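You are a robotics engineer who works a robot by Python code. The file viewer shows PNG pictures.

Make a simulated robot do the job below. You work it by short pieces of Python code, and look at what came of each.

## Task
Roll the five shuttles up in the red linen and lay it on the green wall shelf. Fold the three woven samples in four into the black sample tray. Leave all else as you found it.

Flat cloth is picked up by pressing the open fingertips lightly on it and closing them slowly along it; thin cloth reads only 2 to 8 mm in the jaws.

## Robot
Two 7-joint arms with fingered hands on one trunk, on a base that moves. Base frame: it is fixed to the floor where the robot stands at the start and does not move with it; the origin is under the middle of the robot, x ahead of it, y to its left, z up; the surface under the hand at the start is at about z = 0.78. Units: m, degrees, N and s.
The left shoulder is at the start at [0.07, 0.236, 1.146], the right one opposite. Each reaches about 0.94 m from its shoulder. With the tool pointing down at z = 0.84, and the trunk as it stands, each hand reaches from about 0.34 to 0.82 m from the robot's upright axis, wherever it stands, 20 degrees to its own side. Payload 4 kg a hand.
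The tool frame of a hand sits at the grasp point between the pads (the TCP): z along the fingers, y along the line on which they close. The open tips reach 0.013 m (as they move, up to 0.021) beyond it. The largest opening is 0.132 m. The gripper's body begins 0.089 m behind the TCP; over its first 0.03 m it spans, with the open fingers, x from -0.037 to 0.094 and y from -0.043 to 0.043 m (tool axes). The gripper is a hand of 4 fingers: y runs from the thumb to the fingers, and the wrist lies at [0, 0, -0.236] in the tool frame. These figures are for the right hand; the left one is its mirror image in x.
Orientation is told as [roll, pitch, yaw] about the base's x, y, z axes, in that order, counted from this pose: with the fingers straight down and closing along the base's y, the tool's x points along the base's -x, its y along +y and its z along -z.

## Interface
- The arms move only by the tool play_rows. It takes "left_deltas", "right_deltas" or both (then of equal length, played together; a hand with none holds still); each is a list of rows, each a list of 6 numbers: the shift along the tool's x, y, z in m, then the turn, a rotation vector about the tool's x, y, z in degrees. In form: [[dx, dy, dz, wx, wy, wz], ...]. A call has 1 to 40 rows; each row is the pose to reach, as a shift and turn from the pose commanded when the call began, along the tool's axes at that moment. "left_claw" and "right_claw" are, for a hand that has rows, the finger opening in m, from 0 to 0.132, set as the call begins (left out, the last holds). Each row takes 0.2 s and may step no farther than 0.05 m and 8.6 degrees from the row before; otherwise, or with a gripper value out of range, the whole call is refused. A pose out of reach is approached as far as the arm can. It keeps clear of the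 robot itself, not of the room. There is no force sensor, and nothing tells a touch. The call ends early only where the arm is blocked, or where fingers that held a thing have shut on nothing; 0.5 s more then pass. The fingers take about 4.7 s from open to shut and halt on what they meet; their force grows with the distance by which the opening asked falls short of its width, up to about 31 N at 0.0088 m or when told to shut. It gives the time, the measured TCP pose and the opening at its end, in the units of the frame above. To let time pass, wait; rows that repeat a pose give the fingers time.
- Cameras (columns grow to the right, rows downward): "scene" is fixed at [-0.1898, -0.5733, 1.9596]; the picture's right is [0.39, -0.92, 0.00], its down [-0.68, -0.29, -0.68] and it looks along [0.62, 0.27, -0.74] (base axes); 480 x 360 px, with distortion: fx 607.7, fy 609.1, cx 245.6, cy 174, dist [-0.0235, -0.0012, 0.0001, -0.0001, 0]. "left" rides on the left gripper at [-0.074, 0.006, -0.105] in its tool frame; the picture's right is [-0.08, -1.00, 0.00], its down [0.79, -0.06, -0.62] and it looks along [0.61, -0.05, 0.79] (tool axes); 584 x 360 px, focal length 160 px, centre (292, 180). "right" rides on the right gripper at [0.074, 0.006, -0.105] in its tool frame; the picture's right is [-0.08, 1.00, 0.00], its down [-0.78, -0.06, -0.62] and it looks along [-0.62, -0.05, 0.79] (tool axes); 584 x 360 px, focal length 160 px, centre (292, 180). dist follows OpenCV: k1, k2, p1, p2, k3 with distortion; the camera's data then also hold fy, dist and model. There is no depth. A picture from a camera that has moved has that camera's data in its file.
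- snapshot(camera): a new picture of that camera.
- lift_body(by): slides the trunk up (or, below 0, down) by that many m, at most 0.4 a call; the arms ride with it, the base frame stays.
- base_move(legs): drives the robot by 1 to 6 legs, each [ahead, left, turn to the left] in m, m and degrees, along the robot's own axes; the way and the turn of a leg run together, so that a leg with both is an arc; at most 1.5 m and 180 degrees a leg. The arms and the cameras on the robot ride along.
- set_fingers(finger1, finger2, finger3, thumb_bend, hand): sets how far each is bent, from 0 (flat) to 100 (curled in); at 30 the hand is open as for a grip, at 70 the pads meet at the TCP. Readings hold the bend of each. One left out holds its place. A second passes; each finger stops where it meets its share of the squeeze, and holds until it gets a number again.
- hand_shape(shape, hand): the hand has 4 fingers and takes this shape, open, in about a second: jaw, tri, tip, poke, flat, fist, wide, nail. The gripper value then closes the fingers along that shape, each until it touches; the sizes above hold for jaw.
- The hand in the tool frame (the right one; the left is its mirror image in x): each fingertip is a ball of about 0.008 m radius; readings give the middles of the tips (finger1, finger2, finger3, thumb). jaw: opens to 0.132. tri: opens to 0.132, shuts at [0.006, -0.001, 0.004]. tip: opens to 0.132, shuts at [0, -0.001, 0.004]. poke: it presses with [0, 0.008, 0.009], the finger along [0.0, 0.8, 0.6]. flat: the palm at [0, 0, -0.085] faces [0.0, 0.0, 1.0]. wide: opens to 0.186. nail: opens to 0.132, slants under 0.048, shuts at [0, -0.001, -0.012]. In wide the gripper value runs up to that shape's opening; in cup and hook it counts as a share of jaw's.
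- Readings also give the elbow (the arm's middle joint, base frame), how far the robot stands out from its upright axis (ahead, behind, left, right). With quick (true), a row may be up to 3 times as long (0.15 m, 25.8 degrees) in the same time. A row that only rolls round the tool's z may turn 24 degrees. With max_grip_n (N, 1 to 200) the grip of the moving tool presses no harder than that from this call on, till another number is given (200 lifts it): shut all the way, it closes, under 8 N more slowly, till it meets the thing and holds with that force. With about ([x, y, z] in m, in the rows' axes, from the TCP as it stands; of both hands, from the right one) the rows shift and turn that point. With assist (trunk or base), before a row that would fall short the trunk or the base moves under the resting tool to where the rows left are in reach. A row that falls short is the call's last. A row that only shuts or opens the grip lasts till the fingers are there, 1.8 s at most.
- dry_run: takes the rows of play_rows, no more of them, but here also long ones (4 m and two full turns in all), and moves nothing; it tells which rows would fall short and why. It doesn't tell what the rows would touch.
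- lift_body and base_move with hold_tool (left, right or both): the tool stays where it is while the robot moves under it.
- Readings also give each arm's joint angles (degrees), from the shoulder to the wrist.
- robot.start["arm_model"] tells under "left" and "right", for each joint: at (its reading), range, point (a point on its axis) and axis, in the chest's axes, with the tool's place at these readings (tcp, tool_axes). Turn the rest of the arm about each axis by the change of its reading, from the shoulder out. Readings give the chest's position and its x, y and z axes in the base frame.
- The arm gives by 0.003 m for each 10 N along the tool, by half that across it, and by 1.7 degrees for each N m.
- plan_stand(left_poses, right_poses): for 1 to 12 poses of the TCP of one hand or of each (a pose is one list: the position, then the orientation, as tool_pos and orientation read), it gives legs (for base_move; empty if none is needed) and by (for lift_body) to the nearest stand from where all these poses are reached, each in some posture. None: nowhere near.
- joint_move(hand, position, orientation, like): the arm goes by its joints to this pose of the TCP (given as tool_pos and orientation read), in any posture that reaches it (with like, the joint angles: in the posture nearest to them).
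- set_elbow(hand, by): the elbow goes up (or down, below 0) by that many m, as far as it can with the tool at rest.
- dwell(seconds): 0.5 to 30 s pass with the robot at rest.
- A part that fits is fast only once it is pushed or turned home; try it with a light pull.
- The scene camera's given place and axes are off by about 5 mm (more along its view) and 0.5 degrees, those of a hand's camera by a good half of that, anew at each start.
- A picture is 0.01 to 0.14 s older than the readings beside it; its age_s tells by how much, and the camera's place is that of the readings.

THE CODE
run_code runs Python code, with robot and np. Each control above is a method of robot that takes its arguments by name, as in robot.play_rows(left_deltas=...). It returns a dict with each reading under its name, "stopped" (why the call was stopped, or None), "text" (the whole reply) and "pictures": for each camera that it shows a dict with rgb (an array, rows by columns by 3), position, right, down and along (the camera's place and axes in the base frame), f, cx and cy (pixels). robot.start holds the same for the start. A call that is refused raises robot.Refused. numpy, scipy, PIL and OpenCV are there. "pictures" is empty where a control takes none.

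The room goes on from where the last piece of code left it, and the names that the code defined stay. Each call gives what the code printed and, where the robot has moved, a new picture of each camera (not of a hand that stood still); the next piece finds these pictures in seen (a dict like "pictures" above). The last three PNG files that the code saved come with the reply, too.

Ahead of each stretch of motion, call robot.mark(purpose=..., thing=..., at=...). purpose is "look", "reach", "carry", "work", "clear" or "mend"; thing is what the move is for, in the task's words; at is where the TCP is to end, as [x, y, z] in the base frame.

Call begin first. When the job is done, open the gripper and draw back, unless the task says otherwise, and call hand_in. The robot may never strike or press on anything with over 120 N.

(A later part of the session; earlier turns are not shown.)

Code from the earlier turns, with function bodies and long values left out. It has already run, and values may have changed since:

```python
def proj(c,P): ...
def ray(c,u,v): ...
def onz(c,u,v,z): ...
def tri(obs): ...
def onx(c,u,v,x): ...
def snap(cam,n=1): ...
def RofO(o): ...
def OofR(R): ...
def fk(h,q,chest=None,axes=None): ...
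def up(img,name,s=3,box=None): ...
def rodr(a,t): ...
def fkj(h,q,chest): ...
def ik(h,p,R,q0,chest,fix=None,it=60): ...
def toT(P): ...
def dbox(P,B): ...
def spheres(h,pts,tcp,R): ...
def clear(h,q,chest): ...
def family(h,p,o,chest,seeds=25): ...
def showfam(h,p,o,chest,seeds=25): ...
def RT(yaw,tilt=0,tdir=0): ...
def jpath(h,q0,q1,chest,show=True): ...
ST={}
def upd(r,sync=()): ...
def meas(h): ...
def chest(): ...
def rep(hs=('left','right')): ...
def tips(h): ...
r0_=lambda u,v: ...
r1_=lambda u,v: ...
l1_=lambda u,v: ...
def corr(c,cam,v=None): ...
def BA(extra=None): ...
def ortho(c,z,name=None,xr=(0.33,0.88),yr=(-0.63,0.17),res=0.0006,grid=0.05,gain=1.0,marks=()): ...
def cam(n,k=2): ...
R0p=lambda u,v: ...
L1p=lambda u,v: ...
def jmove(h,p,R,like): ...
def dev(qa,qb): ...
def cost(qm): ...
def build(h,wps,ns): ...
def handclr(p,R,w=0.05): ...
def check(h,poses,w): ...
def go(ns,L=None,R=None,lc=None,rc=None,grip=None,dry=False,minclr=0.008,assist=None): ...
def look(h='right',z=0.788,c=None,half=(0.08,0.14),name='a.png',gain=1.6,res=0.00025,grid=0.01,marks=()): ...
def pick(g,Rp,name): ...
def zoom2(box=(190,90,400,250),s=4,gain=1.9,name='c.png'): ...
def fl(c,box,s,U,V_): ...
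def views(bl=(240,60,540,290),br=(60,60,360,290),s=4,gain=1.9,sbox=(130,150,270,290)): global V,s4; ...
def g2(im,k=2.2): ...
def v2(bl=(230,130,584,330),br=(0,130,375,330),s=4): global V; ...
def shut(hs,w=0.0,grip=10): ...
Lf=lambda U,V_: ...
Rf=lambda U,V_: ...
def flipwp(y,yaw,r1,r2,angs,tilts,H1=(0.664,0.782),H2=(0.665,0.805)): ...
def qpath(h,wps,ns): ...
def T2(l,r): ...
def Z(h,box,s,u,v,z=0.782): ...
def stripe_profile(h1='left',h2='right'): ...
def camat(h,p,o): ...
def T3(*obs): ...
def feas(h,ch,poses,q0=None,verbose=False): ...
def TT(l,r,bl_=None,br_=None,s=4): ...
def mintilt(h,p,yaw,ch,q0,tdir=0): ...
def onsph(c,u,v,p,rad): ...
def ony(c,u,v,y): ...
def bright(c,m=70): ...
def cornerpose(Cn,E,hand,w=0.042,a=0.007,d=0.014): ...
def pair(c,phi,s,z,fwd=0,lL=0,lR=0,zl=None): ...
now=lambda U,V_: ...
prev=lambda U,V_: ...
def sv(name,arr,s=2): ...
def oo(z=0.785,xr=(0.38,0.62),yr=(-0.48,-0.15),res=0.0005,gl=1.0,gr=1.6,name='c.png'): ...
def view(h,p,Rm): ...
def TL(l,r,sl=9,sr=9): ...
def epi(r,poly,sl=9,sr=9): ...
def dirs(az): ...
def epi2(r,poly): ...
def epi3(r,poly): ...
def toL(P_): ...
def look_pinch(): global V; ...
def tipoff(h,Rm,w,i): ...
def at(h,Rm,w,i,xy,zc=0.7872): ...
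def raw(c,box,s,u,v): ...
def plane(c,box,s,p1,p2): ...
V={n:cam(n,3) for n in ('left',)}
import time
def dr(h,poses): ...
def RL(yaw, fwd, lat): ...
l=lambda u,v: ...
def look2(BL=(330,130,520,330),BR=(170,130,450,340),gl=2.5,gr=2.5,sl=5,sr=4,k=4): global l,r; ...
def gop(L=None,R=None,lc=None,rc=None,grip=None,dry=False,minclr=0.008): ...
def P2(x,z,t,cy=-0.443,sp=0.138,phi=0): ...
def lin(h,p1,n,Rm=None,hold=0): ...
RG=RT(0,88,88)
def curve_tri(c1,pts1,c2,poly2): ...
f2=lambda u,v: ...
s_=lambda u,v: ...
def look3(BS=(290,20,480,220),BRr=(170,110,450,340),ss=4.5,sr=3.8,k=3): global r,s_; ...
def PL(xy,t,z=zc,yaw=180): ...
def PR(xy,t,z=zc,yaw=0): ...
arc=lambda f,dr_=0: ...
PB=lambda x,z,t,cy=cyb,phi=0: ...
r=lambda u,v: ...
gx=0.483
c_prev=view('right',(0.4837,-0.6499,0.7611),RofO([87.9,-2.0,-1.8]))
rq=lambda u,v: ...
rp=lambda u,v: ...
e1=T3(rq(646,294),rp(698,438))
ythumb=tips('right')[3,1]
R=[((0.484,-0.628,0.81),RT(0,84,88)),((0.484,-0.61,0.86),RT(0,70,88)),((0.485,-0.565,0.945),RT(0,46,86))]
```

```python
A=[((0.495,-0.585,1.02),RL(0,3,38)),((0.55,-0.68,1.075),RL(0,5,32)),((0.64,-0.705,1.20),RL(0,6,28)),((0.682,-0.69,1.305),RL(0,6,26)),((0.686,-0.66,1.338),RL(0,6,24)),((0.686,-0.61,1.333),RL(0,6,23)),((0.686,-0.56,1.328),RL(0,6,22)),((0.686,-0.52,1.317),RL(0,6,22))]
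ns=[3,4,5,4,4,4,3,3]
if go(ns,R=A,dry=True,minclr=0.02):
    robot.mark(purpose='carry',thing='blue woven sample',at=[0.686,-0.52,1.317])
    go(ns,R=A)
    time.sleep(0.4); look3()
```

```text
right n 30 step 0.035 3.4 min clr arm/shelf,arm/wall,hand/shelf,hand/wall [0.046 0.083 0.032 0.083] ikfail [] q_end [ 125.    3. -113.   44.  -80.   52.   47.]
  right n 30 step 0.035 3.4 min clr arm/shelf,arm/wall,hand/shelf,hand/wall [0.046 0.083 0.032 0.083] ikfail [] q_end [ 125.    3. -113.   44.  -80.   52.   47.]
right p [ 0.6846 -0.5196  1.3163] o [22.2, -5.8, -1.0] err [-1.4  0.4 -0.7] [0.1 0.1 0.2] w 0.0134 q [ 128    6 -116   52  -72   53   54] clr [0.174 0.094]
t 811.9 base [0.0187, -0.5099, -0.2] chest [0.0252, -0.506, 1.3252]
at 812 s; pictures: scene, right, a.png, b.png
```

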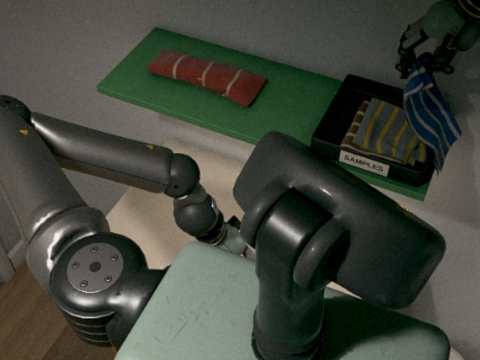

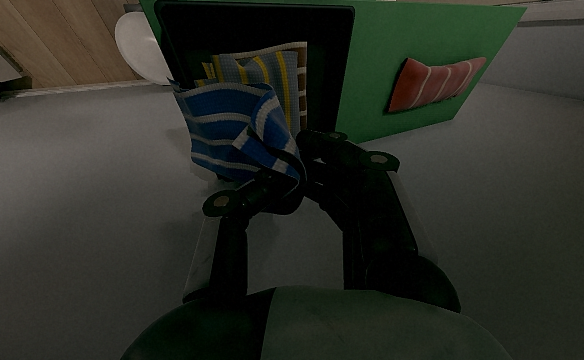

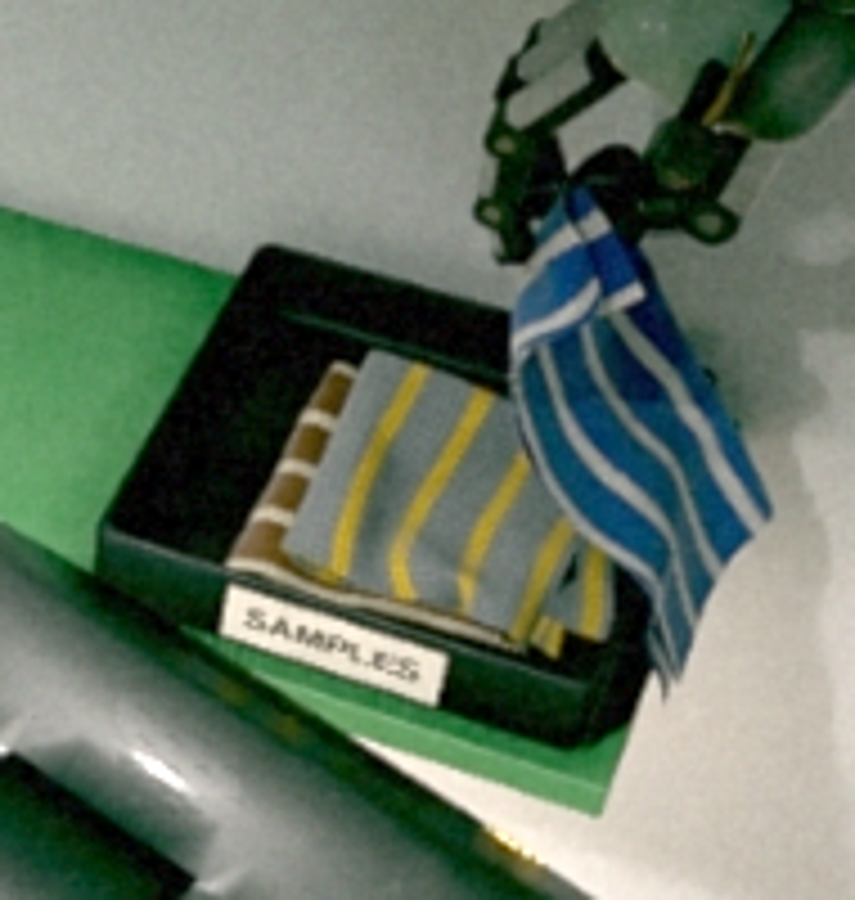

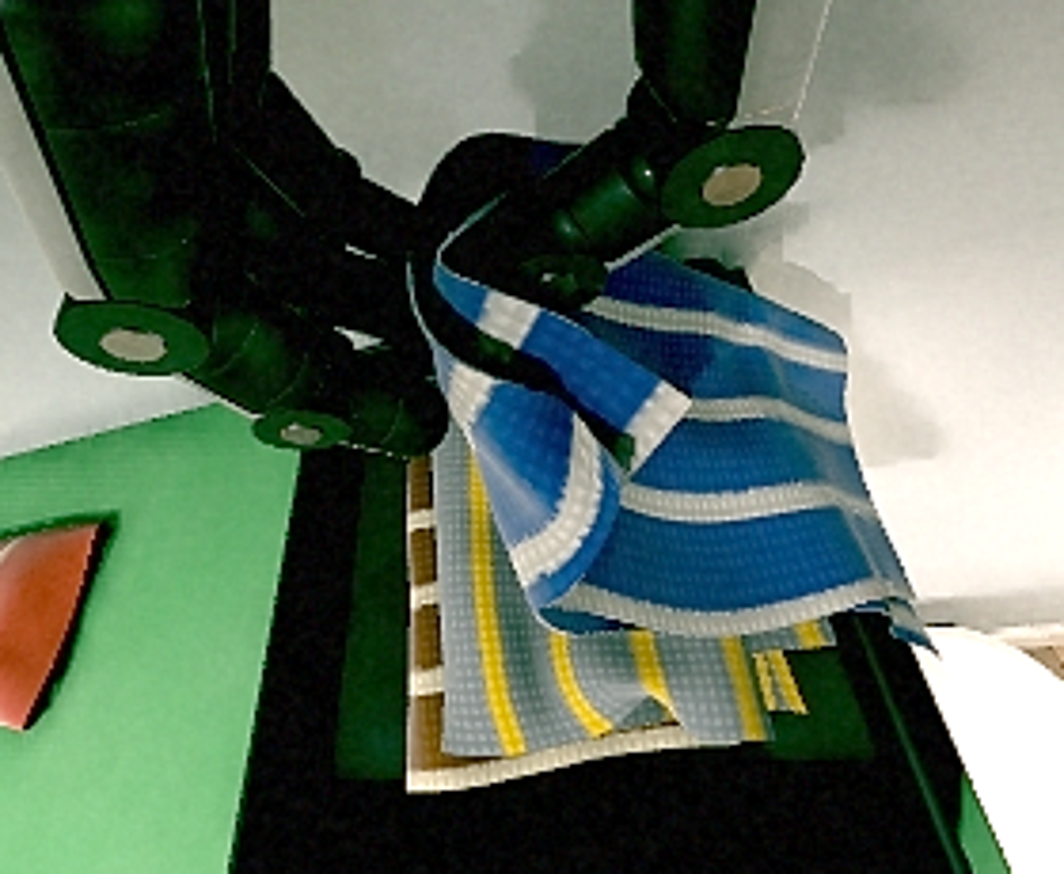

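```python
print('near',T3(s_(666,698),r(940,652)),'far',T3(s_(774,516),r(846,340)))
R=[((0.676,-0.475,1.30),RL(0,6,22)),((0.67,-0.435,1.29),RL(0,6,23)),((0.669,-0.405,1.286),RL(0,6,23))]
robot.mark(purpose='work',thing='blue woven sample',at=[0.669,-0.405,1.286])
go([3,3,3],R=R,minclr=-1)
time.sleep(0.4); look3(BRr=(220,110,520,340),sr=3.6)
```

```text
near (array([ 0.6374, -0.6088,  1.1357]), array([0.0016, 0.0016])) far (array([ 0.7448, -0.6293,  1.1523]), array([0.0013, 0.0013]))
  right n 9 step 0.020 0.5 min clr arm/shelf,arm/wall,hand/shelf,hand/wall [0.138 0.091 0.075 0.09 ] ikfail [] q_end [ 123.   -4. -110.   48.  -69.   48.   65.]
right p [ 0.6676 -0.4036  1.2851] o [23.0, -5.7, -1.0] err [-1.4  1.4 -0.9] [-0.1  0.1  0.2] w 0.0134 q [ 123   -4 -109   49  -69   46   64] clr [0.142 0.115]
t 814.1 base [0.0187, -0.5099, -0.2] chest [0.0252, -0.5052, 1.3253]
at 814 s; pictures: scene, right, a.png, b.png
```

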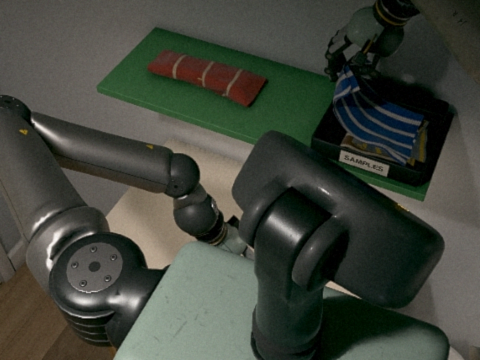

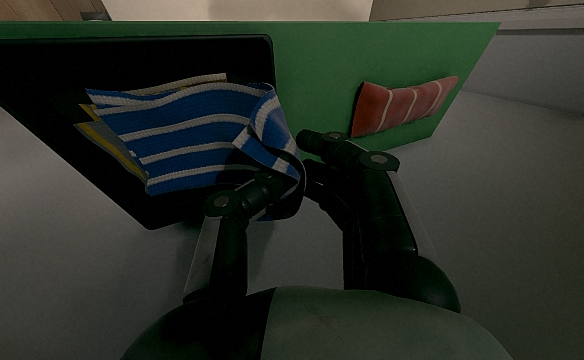

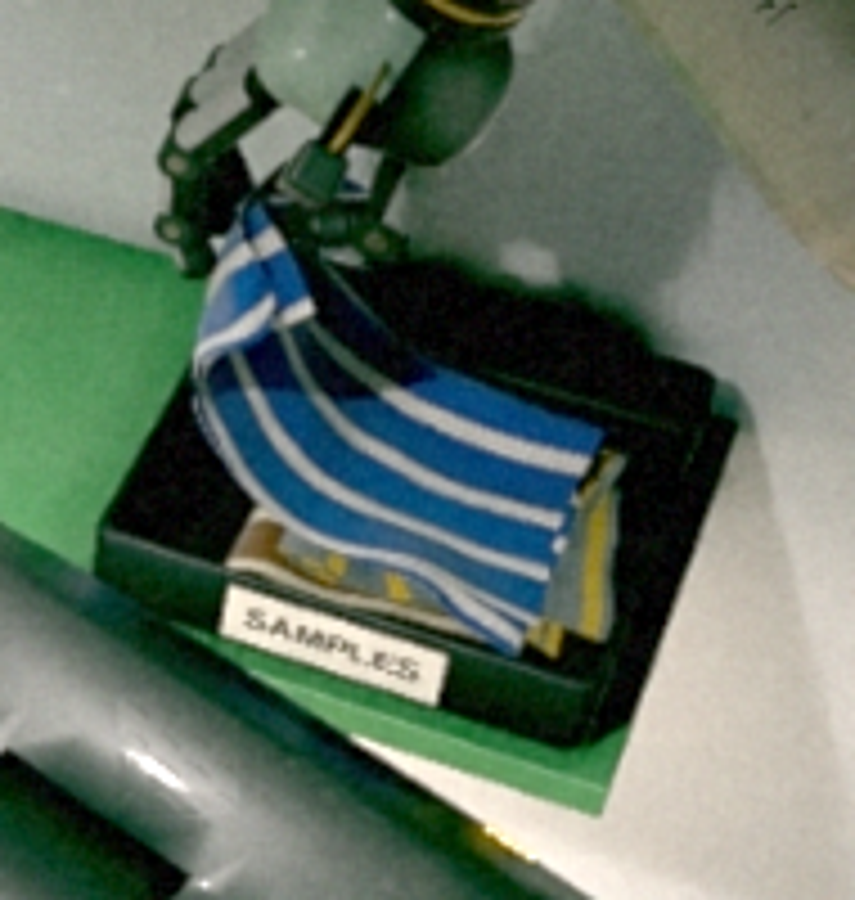

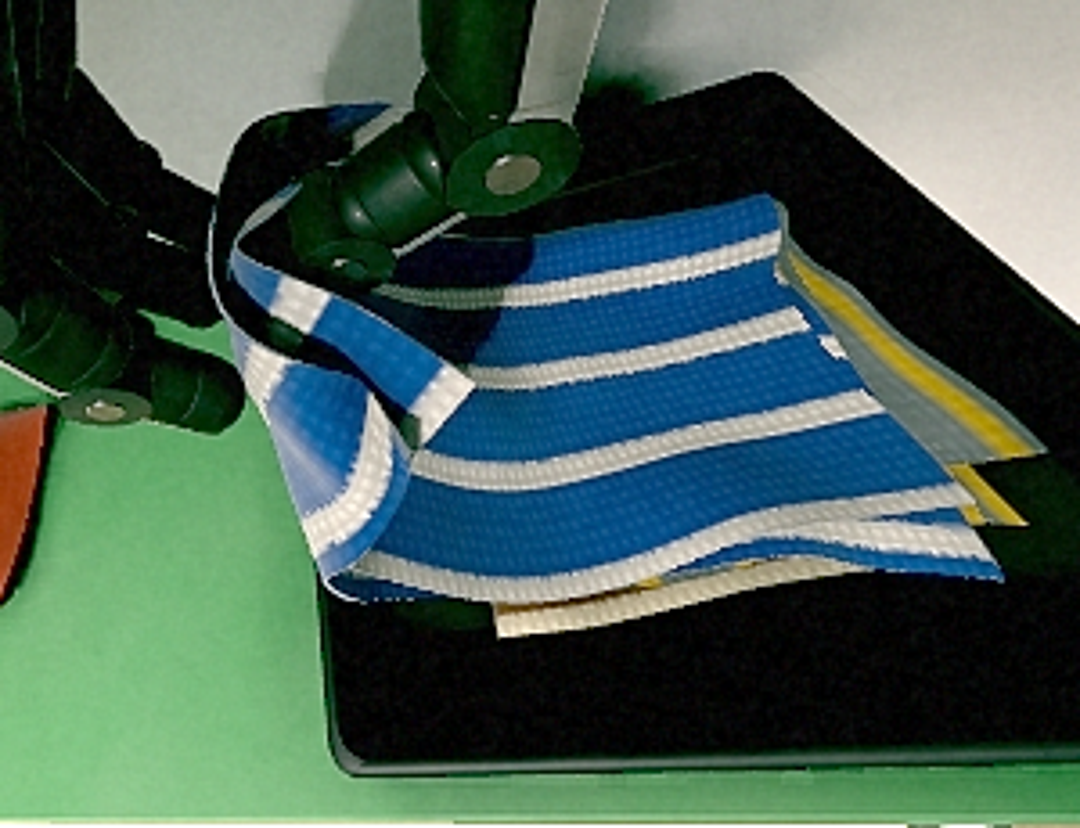

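```python
print('near outer',T3(s_(518,656),r(1003,580)),'near inner',T3(s_(532,625),r(975,502)),'far',T3(s_(603,430),r(772,195)))
print('mid',T3(s_(548,574),r(877,402)),T3(s_(560,522),r(800,320)),T3(s_(590,462),r(780,245)))
print('held',T3(s_(316,312),r(476,385)))
```

```text
near outer (array([ 0.613 , -0.5463,  1.1577]), array([0.0005, 0.0005])) near inner (array([ 0.6281, -0.5489,  1.1634]), array([0.0011, 0.0011])) far (array([ 0.7163, -0.5503,  1.1952]), array([0.0006, 0.0006]))
mid (array([ 0.6572, -0.5476,  1.1646]), array([0.0001, 0.0001])) (array([ 0.6858, -0.5452,  1.1677]), array([0.0002, 0.0002])) (array([ 0.7054, -0.5485,  1.1846]), array([0.0019, 0.0019]))
held (array([ 0.6277, -0.4402,  1.2899]), array([0.0016, 0.0016]))
at 814 s; pictures: none, as the robot has not moved
```

```python
R=[((0.671,-0.428,1.264),RL(0,6,24)),((0.674,-0.466,1.242),RL(0,5,23)),((0.677,-0.503,1.226),RL(0,5,22)),((0.678,-0.526,1.218),RL(0,5,20))]
robot.mark(purpose='work',thing='blue woven sample',at=[0.678,-0.526,1.218])
go([3,3,3,3],R=R,minclr=-1)
look3(BRr=(110,110,430,330),sr=3.4)
ortho(dict(V['right'],rgb=g2(V['right']['rgb'],2.5)),1.178,'c.png',xr=(0.57,0.80),yr=(-0.61,-0.37),res=0.0004);
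```

```text
right n 12 step 0.015 0.9 min clr arm/shelf,arm/wall,hand/shelf,hand/wall [0.072 0.095 0.008 0.096] ikfail [] q_end [ 118.   13. -109.   65.  -69.   38.   60.]
right p [ 0.677  -0.5259  1.2167] o [20.0, -5.1, -0.7] err [-1.   0.1 -1.3] [-0.1 -0.2  0.2] w 0.0134 q [ 118   14 -109   66  -68   37   60] clr [0.076 0.1  ]
t 816.9 base [0.0187, -0.5099, -0.2] chest [0.0251, -0.5062, 1.3258]
at 817 s; pictures: scene, right, a.png, b.png, c.png
```

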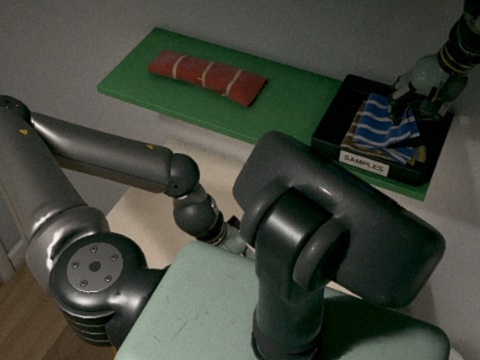

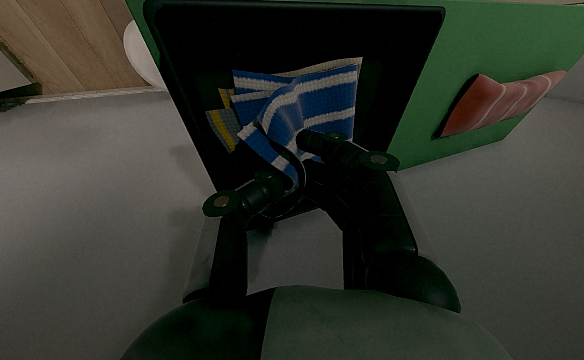

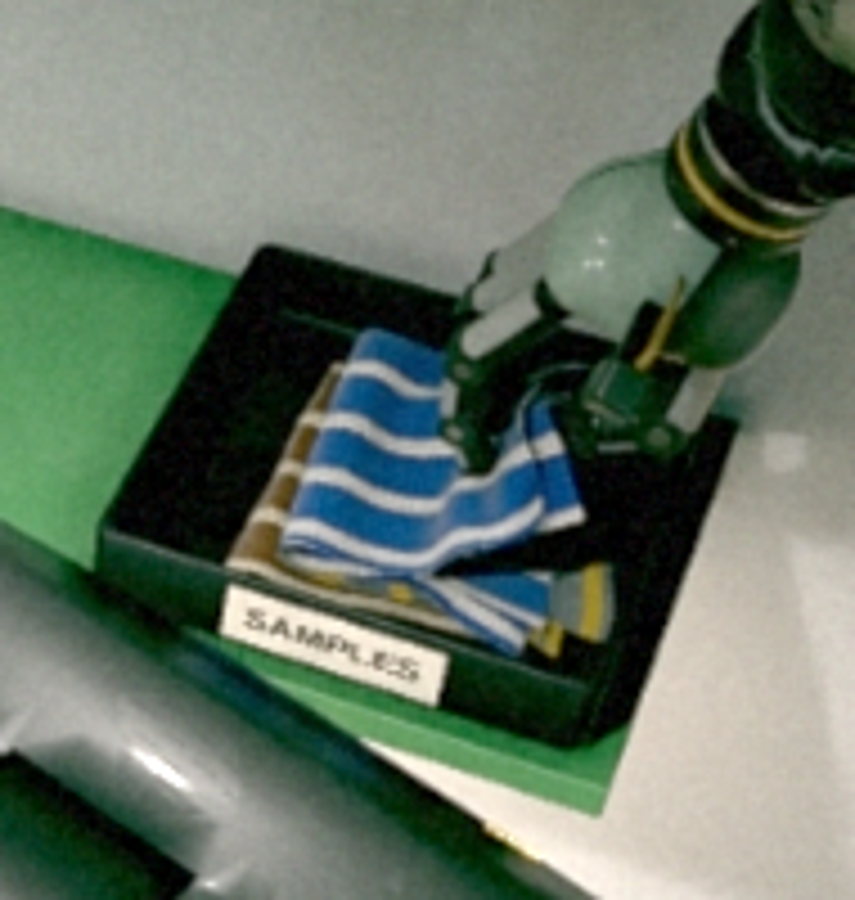

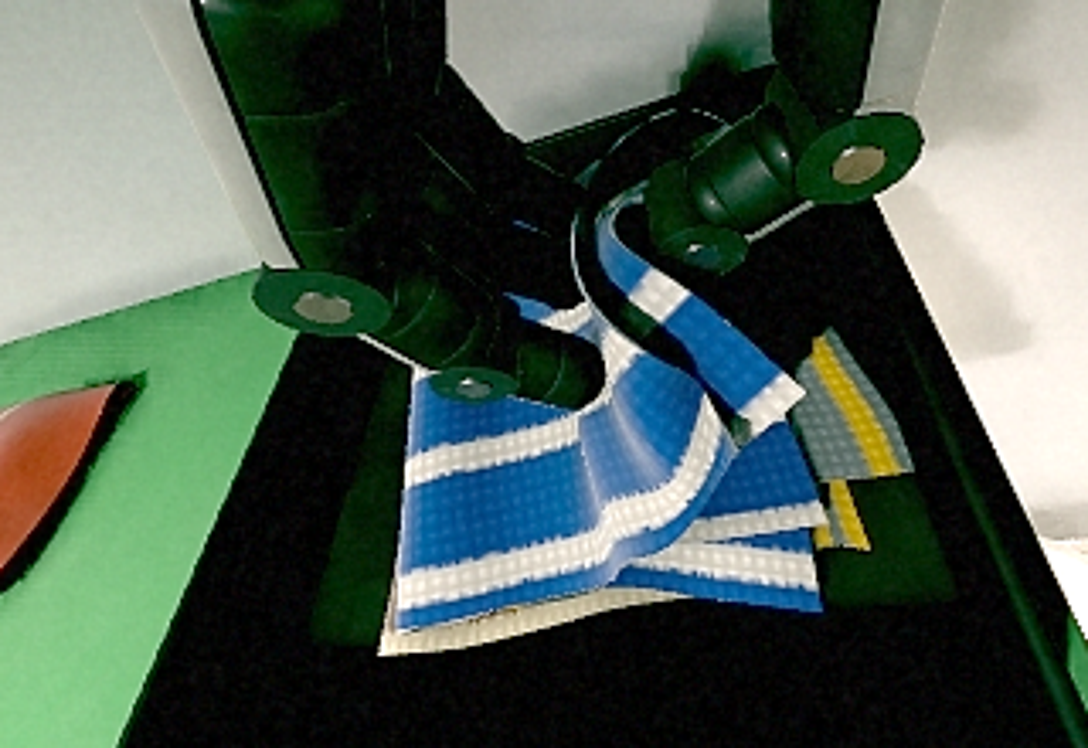

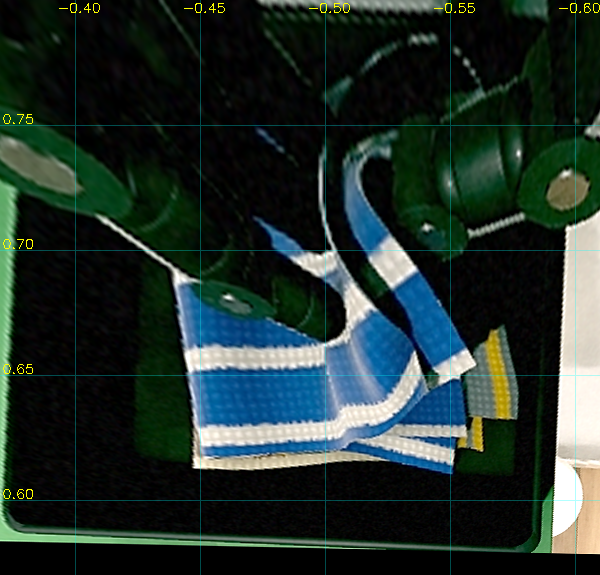

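```python
robot.mark(purpose='work',thing='blue woven sample',at=[0.677,-0.516,1.197])
go([3],R=[((0.677,-0.516,1.197),RL(0,5,22))],minclr=-1)
robot.mark(purpose='clear',thing='blue woven sample',at=[0.665,-0.535,1.27])
R=[((0.677,-0.518,1.20),RL(0,5,18)),((0.677,-0.527,1.211),RL(0,5,11)),((0.665,-0.535,1.27),RL(0,7,10))]
go([3,6,3],R=R,rc=0.062,minclr=-1)
look3(BRr=(130,120,440,350),sr=3.4)
ortho(dict(V['right'],rgb=g2(V['right']['rgb'],2.5)),1.178,'c.png',xr=(0.57,0.80),yr=(-0.61,-0.37),res=0.0004);
```

```text
right n 3 step 0.011 1.0 min clr arm/shelf,arm/wall,hand/shelf,hand/wall [0.05  0.095 0.    0.096] ikfail [] q_end [ 116.   15. -107.   68.  -66.   35.   62.]
right p [ 0.6758 -0.5152  1.1964] o [22.1, -4.9, -0.8] err [-1.2  0.8 -0.6] [ 0.  -0.   0.2] w 0.0134 q [ 116   15 -107   69  -66   35   62] clr [0.054 0.1  ]
t 818.2 base [0.0187, -0.5099, -0.2] chest [0.0252, -0.5061, 1.3258]
  right n 12 step 0.028 1.6 min clr arm/shelf,arm/wall,hand/shelf,hand/wall [0.051 0.096 0.    0.096] ikfail [] q_end [ 127.    5. -115.   60.  -77.   43.   56.]
right p [ 0.664  -0.5339  1.2686] o [10.0, -6.8, -0.6] err [-1.   1.1 -1.4] [-0.   0.2  0. ] w 0.0614 q [ 129    5 -119   63  -72   45   60] clr [0.132 0.116]
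t 821.1 base [0.0186, -0.5099, -0.2] chest [0.0251, -0.5057, 1.3253]
at 821 s; pictures: scene, right, a.png, b.png, c.png
```

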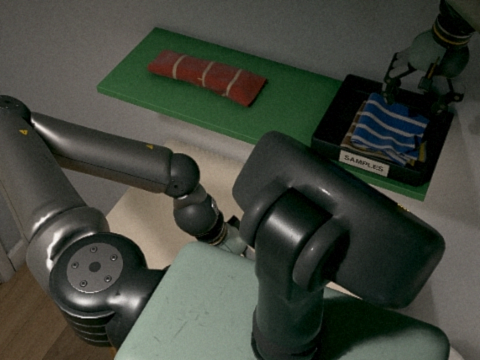

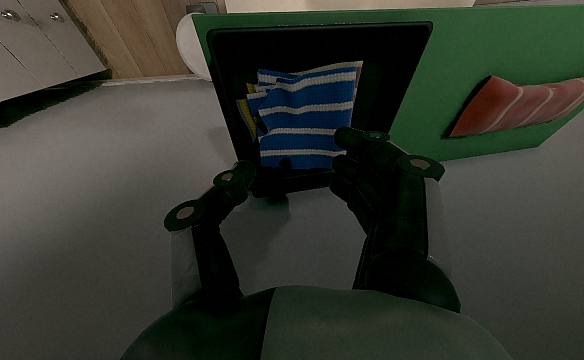

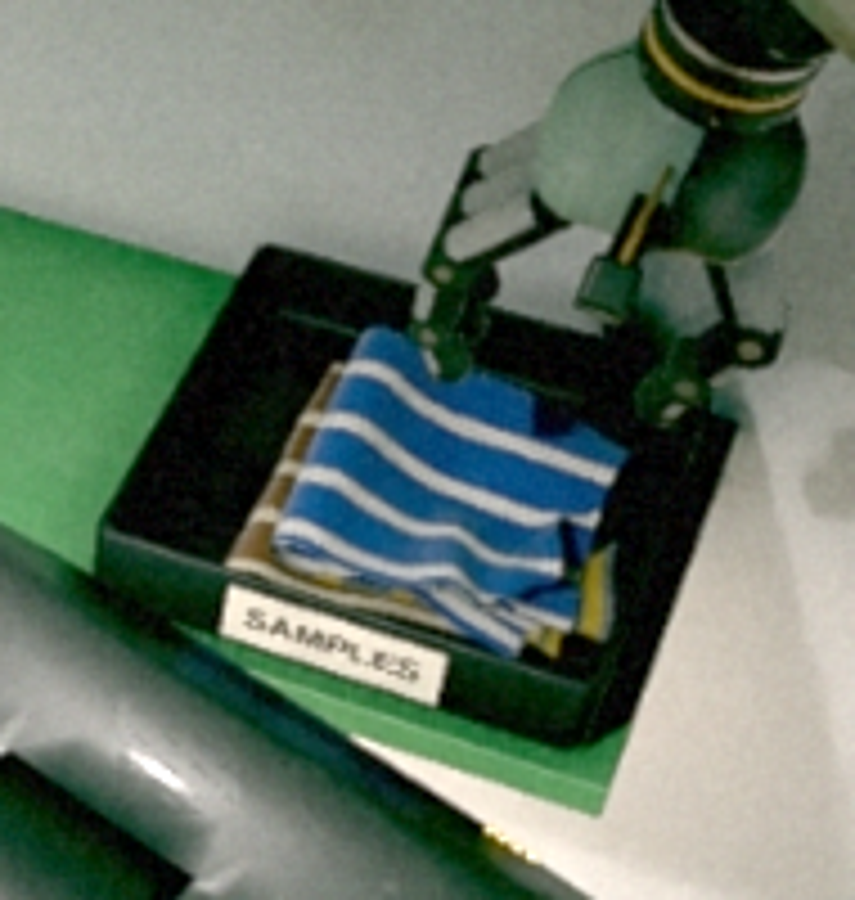

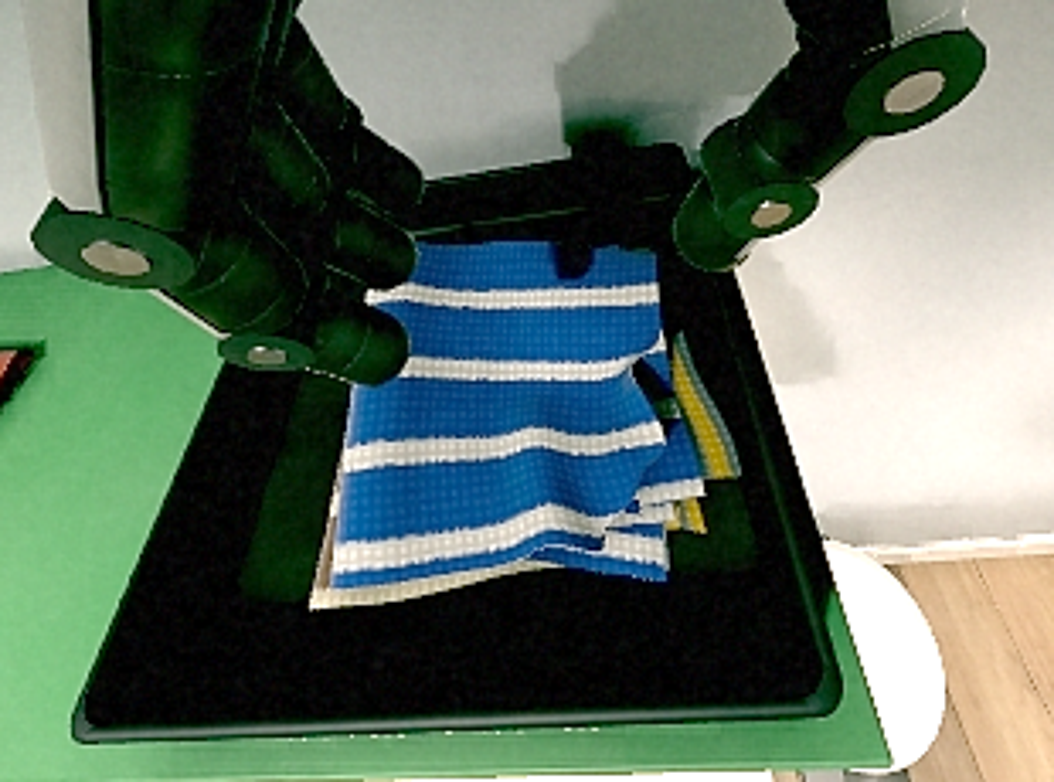

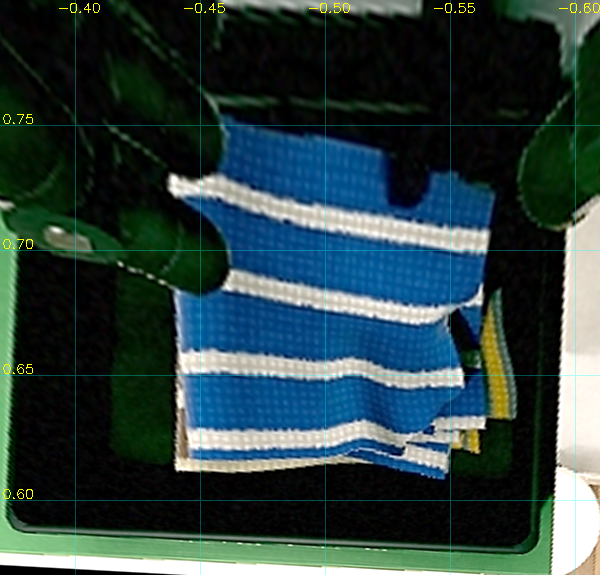

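```python
look3(BS=(330,75,445,180),ss=8,BRr=(205,175,360,310),sr=7,k=6)
```

```text
at 821 s; pictures: a.png, b.png
```

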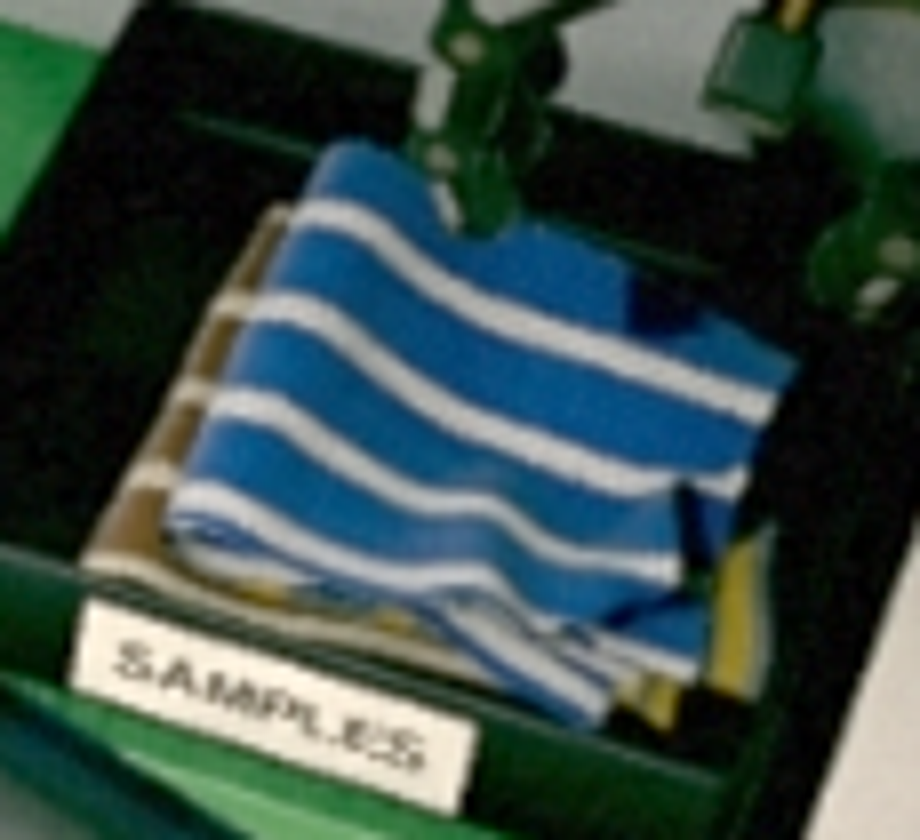

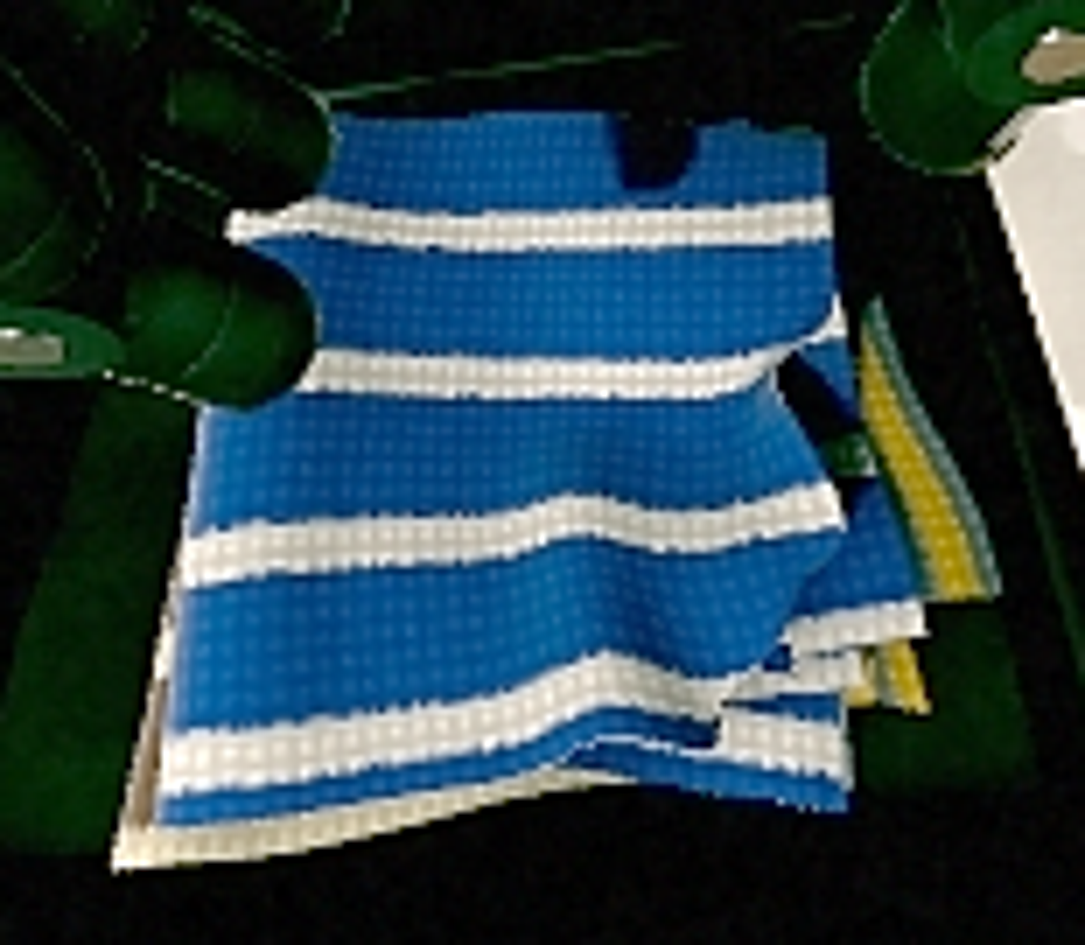

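```python
S_=[[(295,215),(335,208),(400,245),(470,308),(560,345),(680,378),(770,408)],[(250,305),(300,308),(360,355),(440,415),(540,455),(620,483),(690,480)],[(215,402),(260,407),(330,462),(400,500),(480,503),(560,560),(675,570)],[(175,497),(215,497),(280,540),(370,575),(480,575),(540,620)]]
R_=[[(240,226),(320,214),(450,230),(620,228),(825,220)],[(310,370),(450,374),(620,380),(720,380),(770,365)],[(190,560),(300,548),(450,535),(580,515),(700,530),(835,505)],[(170,765),(300,750),(480,725),(600,680),(700,697)]]
for a,b in zip(S_,R_):
    print('stripe'); curve_tri(V['right'],[r(*p)[1:] for p in b],V['scene'],[s_(*p)[1:] for p in a])
```

```text
stripe
[ 0.7048 -0.4558  1.2048] 0.0
[ 0.7128 -0.4664  1.1942] 0.03
[ 0.7153 -0.4881  1.1783] 0.03
[ 0.7044 -0.5245  1.1846] 0.13
[ 0.6917 -0.5623  1.1949] 1.08
stripe
[ 0.6851 -0.4636  1.1835] 0.05
[ 0.6881 -0.4862  1.1687] 0.15
[ 0.6802 -0.5201  1.1707] 0.01
[ 0.673  -0.5391  1.1788] 0.05
[ 0.6717 -0.5482  1.184 ] 0.1
stripe
[ 0.6516 -0.4485  1.1872] 0.03
[ 0.6549 -0.4632  1.1774] 0.12
[ 0.6582 -0.4863  1.1656] 0.1
[ 0.6566 -0.5111  1.1701] 0.08
[ 0.6516 -0.5315  1.169 ] 0.12
[ 0.6495 -0.5545  1.1771] 1.65
stripe
[ 0.6232 -0.4493  1.1832] 0.02
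[ 0.6253 -0.4656  1.1738] 0.09
[ 0.6254 -0.4947  1.1742] 0.04
[ 0.6289 -0.5141  1.176 ] 0.1
[ 0.6259 -0.5286  1.1719] 1.09
at 821 s; pictures: none, as the robot has not moved
```

```python
Rp_=RL(0,6,1)
R=[((0.695,-0.502,1.238),RL(0,6,4)),((0.703,-0.497,1.186),Rp_),None,((0.70,-0.497,1.245),RL(0,7,2)),((0.64,-0.53,1.29),RL(0,12,8))]
ns=[3,4,3,3,3]
if go(ns,R=R,dry=True,minclr=-1):
    robot.mark(purpose='work',thing='blue woven sample',at=[0.703,-0.497,1.186])
    go(ns[:3],R=R[:3],minclr=-1)
    robot.mark(purpose='clear',thing='blue woven sample',at=[0.64,-0.53,1.29])
    go(ns[3:],R=R[3:],minclr=-1)
    look3(BS=(330,75,445,180),ss=8,BRr=(200,165,360,300),sr=6.5,k=6)
```

```text
right n 16 step 0.037 3.6 min clr arm/shelf,arm/wall,hand/shelf,hand/wall [0.046 0.074 0.    0.071] ikfail [] q_end [ 129.   10. -107.   71.  -80.   33.   63.]
  right n 10 step 0.024 2.7 min clr arm/shelf,arm/wall,hand/shelf,hand/wall [0.046 0.074 0.    0.071] ikfail [] q_end [ 119.  -15. -136.   40.  -71.   54.   56.]
right p [ 0.7024 -0.4956  1.1855] o [0.9, -5.9, 0.4] err [-0.6  1.4 -0.5] [-0.1  0.1  0.4] w 0.0614 q [ 121  -14 -137   44  -66   55   60] clr [0.05  0.077]
t 823.1 base [0.0187, -0.5099, -0.2] chest [0.0251, -0.5052, 1.3252]
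  right n 6 step 0.037 3.6 min clr arm/shelf,arm/wall,hand/shelf,hand/wall [0.057 0.074 0.    0.071] ikfail [] q_end [ 132.    9. -112.   73.  -75.   37.   65.]
right p [ 0.639  -0.5275  1.289 ] o [8.0, -11.9, -0.8] err [-1.   2.5 -1. ] [-0.1  0.1  0. ] w 0.0615 q [ 133    9 -114   75  -72   38   67] clr [0.151 0.149]
t 825.0 base [0.0186, -0.5099, -0.2] chest [0.0252, -0.5048, 1.3251]
at 825 s; pictures: scene, right, a.png, b.png
```

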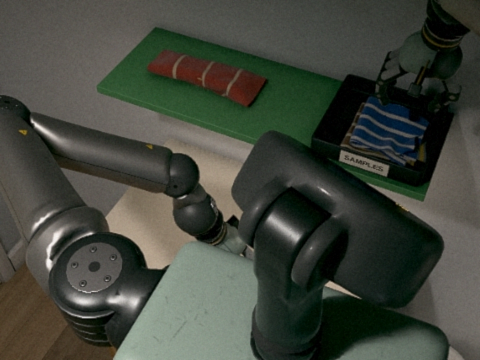

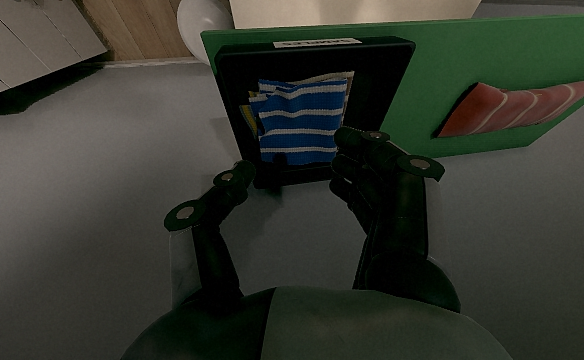

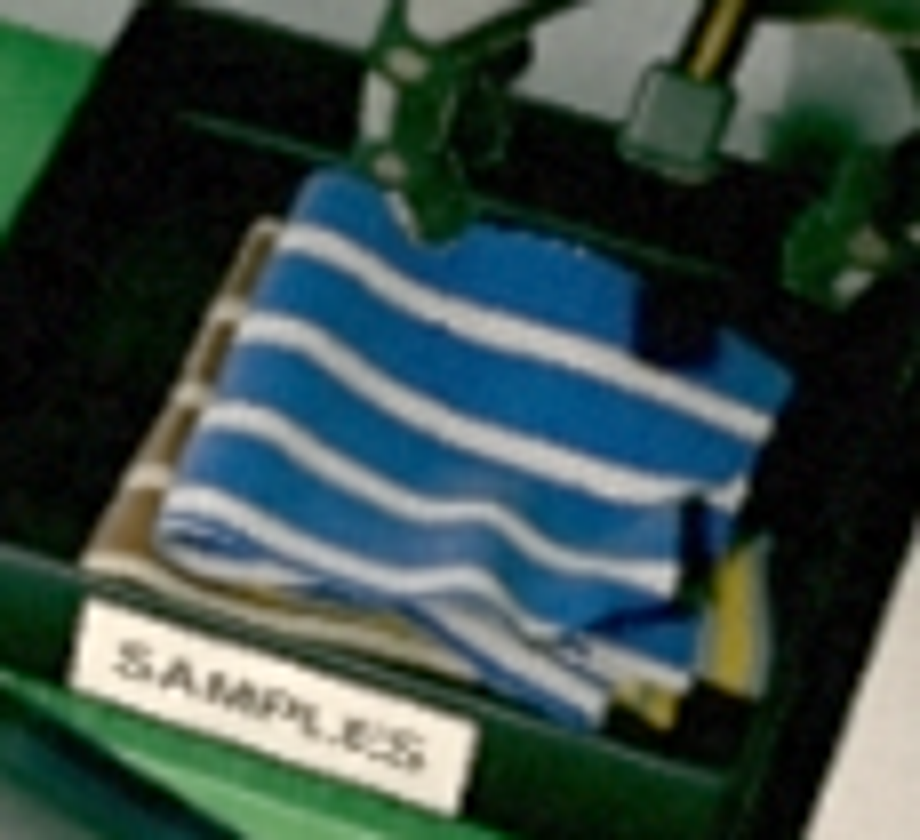

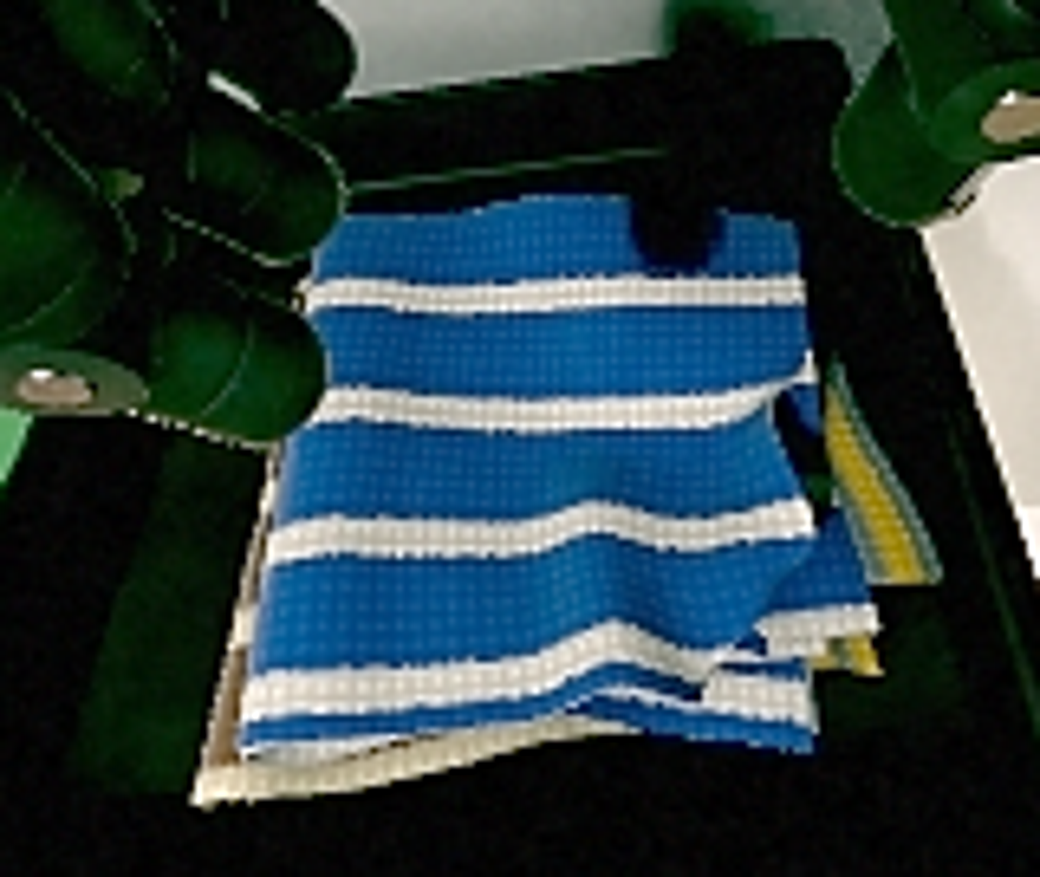

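```python
R=[((0.55,-0.57,1.285),RL(0,18,12)),((0.47,-0.62,1.24),RL(0,14,16))]
ns=[3,4]
if go(ns,R=R,dry=True):
    robot.mark(purpose='clear',thing='woven samples',at=[0.47,-0.62,1.24])
    go(ns,R=R,rc=0.10)
V['scene']=cam('scene',6); V['right']=cam('right',3); V['left']=cam('left',3)
s0=robot.start['pictures']['scene']['rgb']
up(np.hstack([g2(s0,1.6),g2(V['scene']['rgb'],1.6)]),'a.png',1.6)
up(g2(V['scene']['rgb'],1.9),'b.png',3.2,(90,15,470,215))
up(np.vstack([g2(V['right']['rgb'],2.0)[::-1,::-1],g2(V['left']['rgb'],1.2)[::-1,::-1]]),'c.png',1.6)
```

```text
right n 7 step 0.041 3.3 min clr arm/shelf,arm/wall,hand/shelf,hand/wall [0.144 0.164 0.074 0.149] ikfail [] q_end [ 135.   46. -101.  128.  -69.   25.   90.]
  right n 7 step 0.041 3.3 min clr arm/shelf,arm/wall,hand/shelf,hand/wall [0.144 0.164 0.072 0.148] ikfail [] q_end [ 135.   46. -101.  128.  -69.   25.   90.]
right p [ 0.4697 -0.6203  1.2397] o [16.3, -13.8, -1.8] err [-0.3 -0.3 -0.3] [-0.   0.   0.2] w 0.099 q [ 136   46 -104  128  -67   25   90] clr [0.155 0.317]
t 827.4 base [0.0186, -0.5099, -0.2] chest [0.024, -0.507, 1.3262]
at 827 s; pictures: scene, right, a.png, b.png, c.png
```

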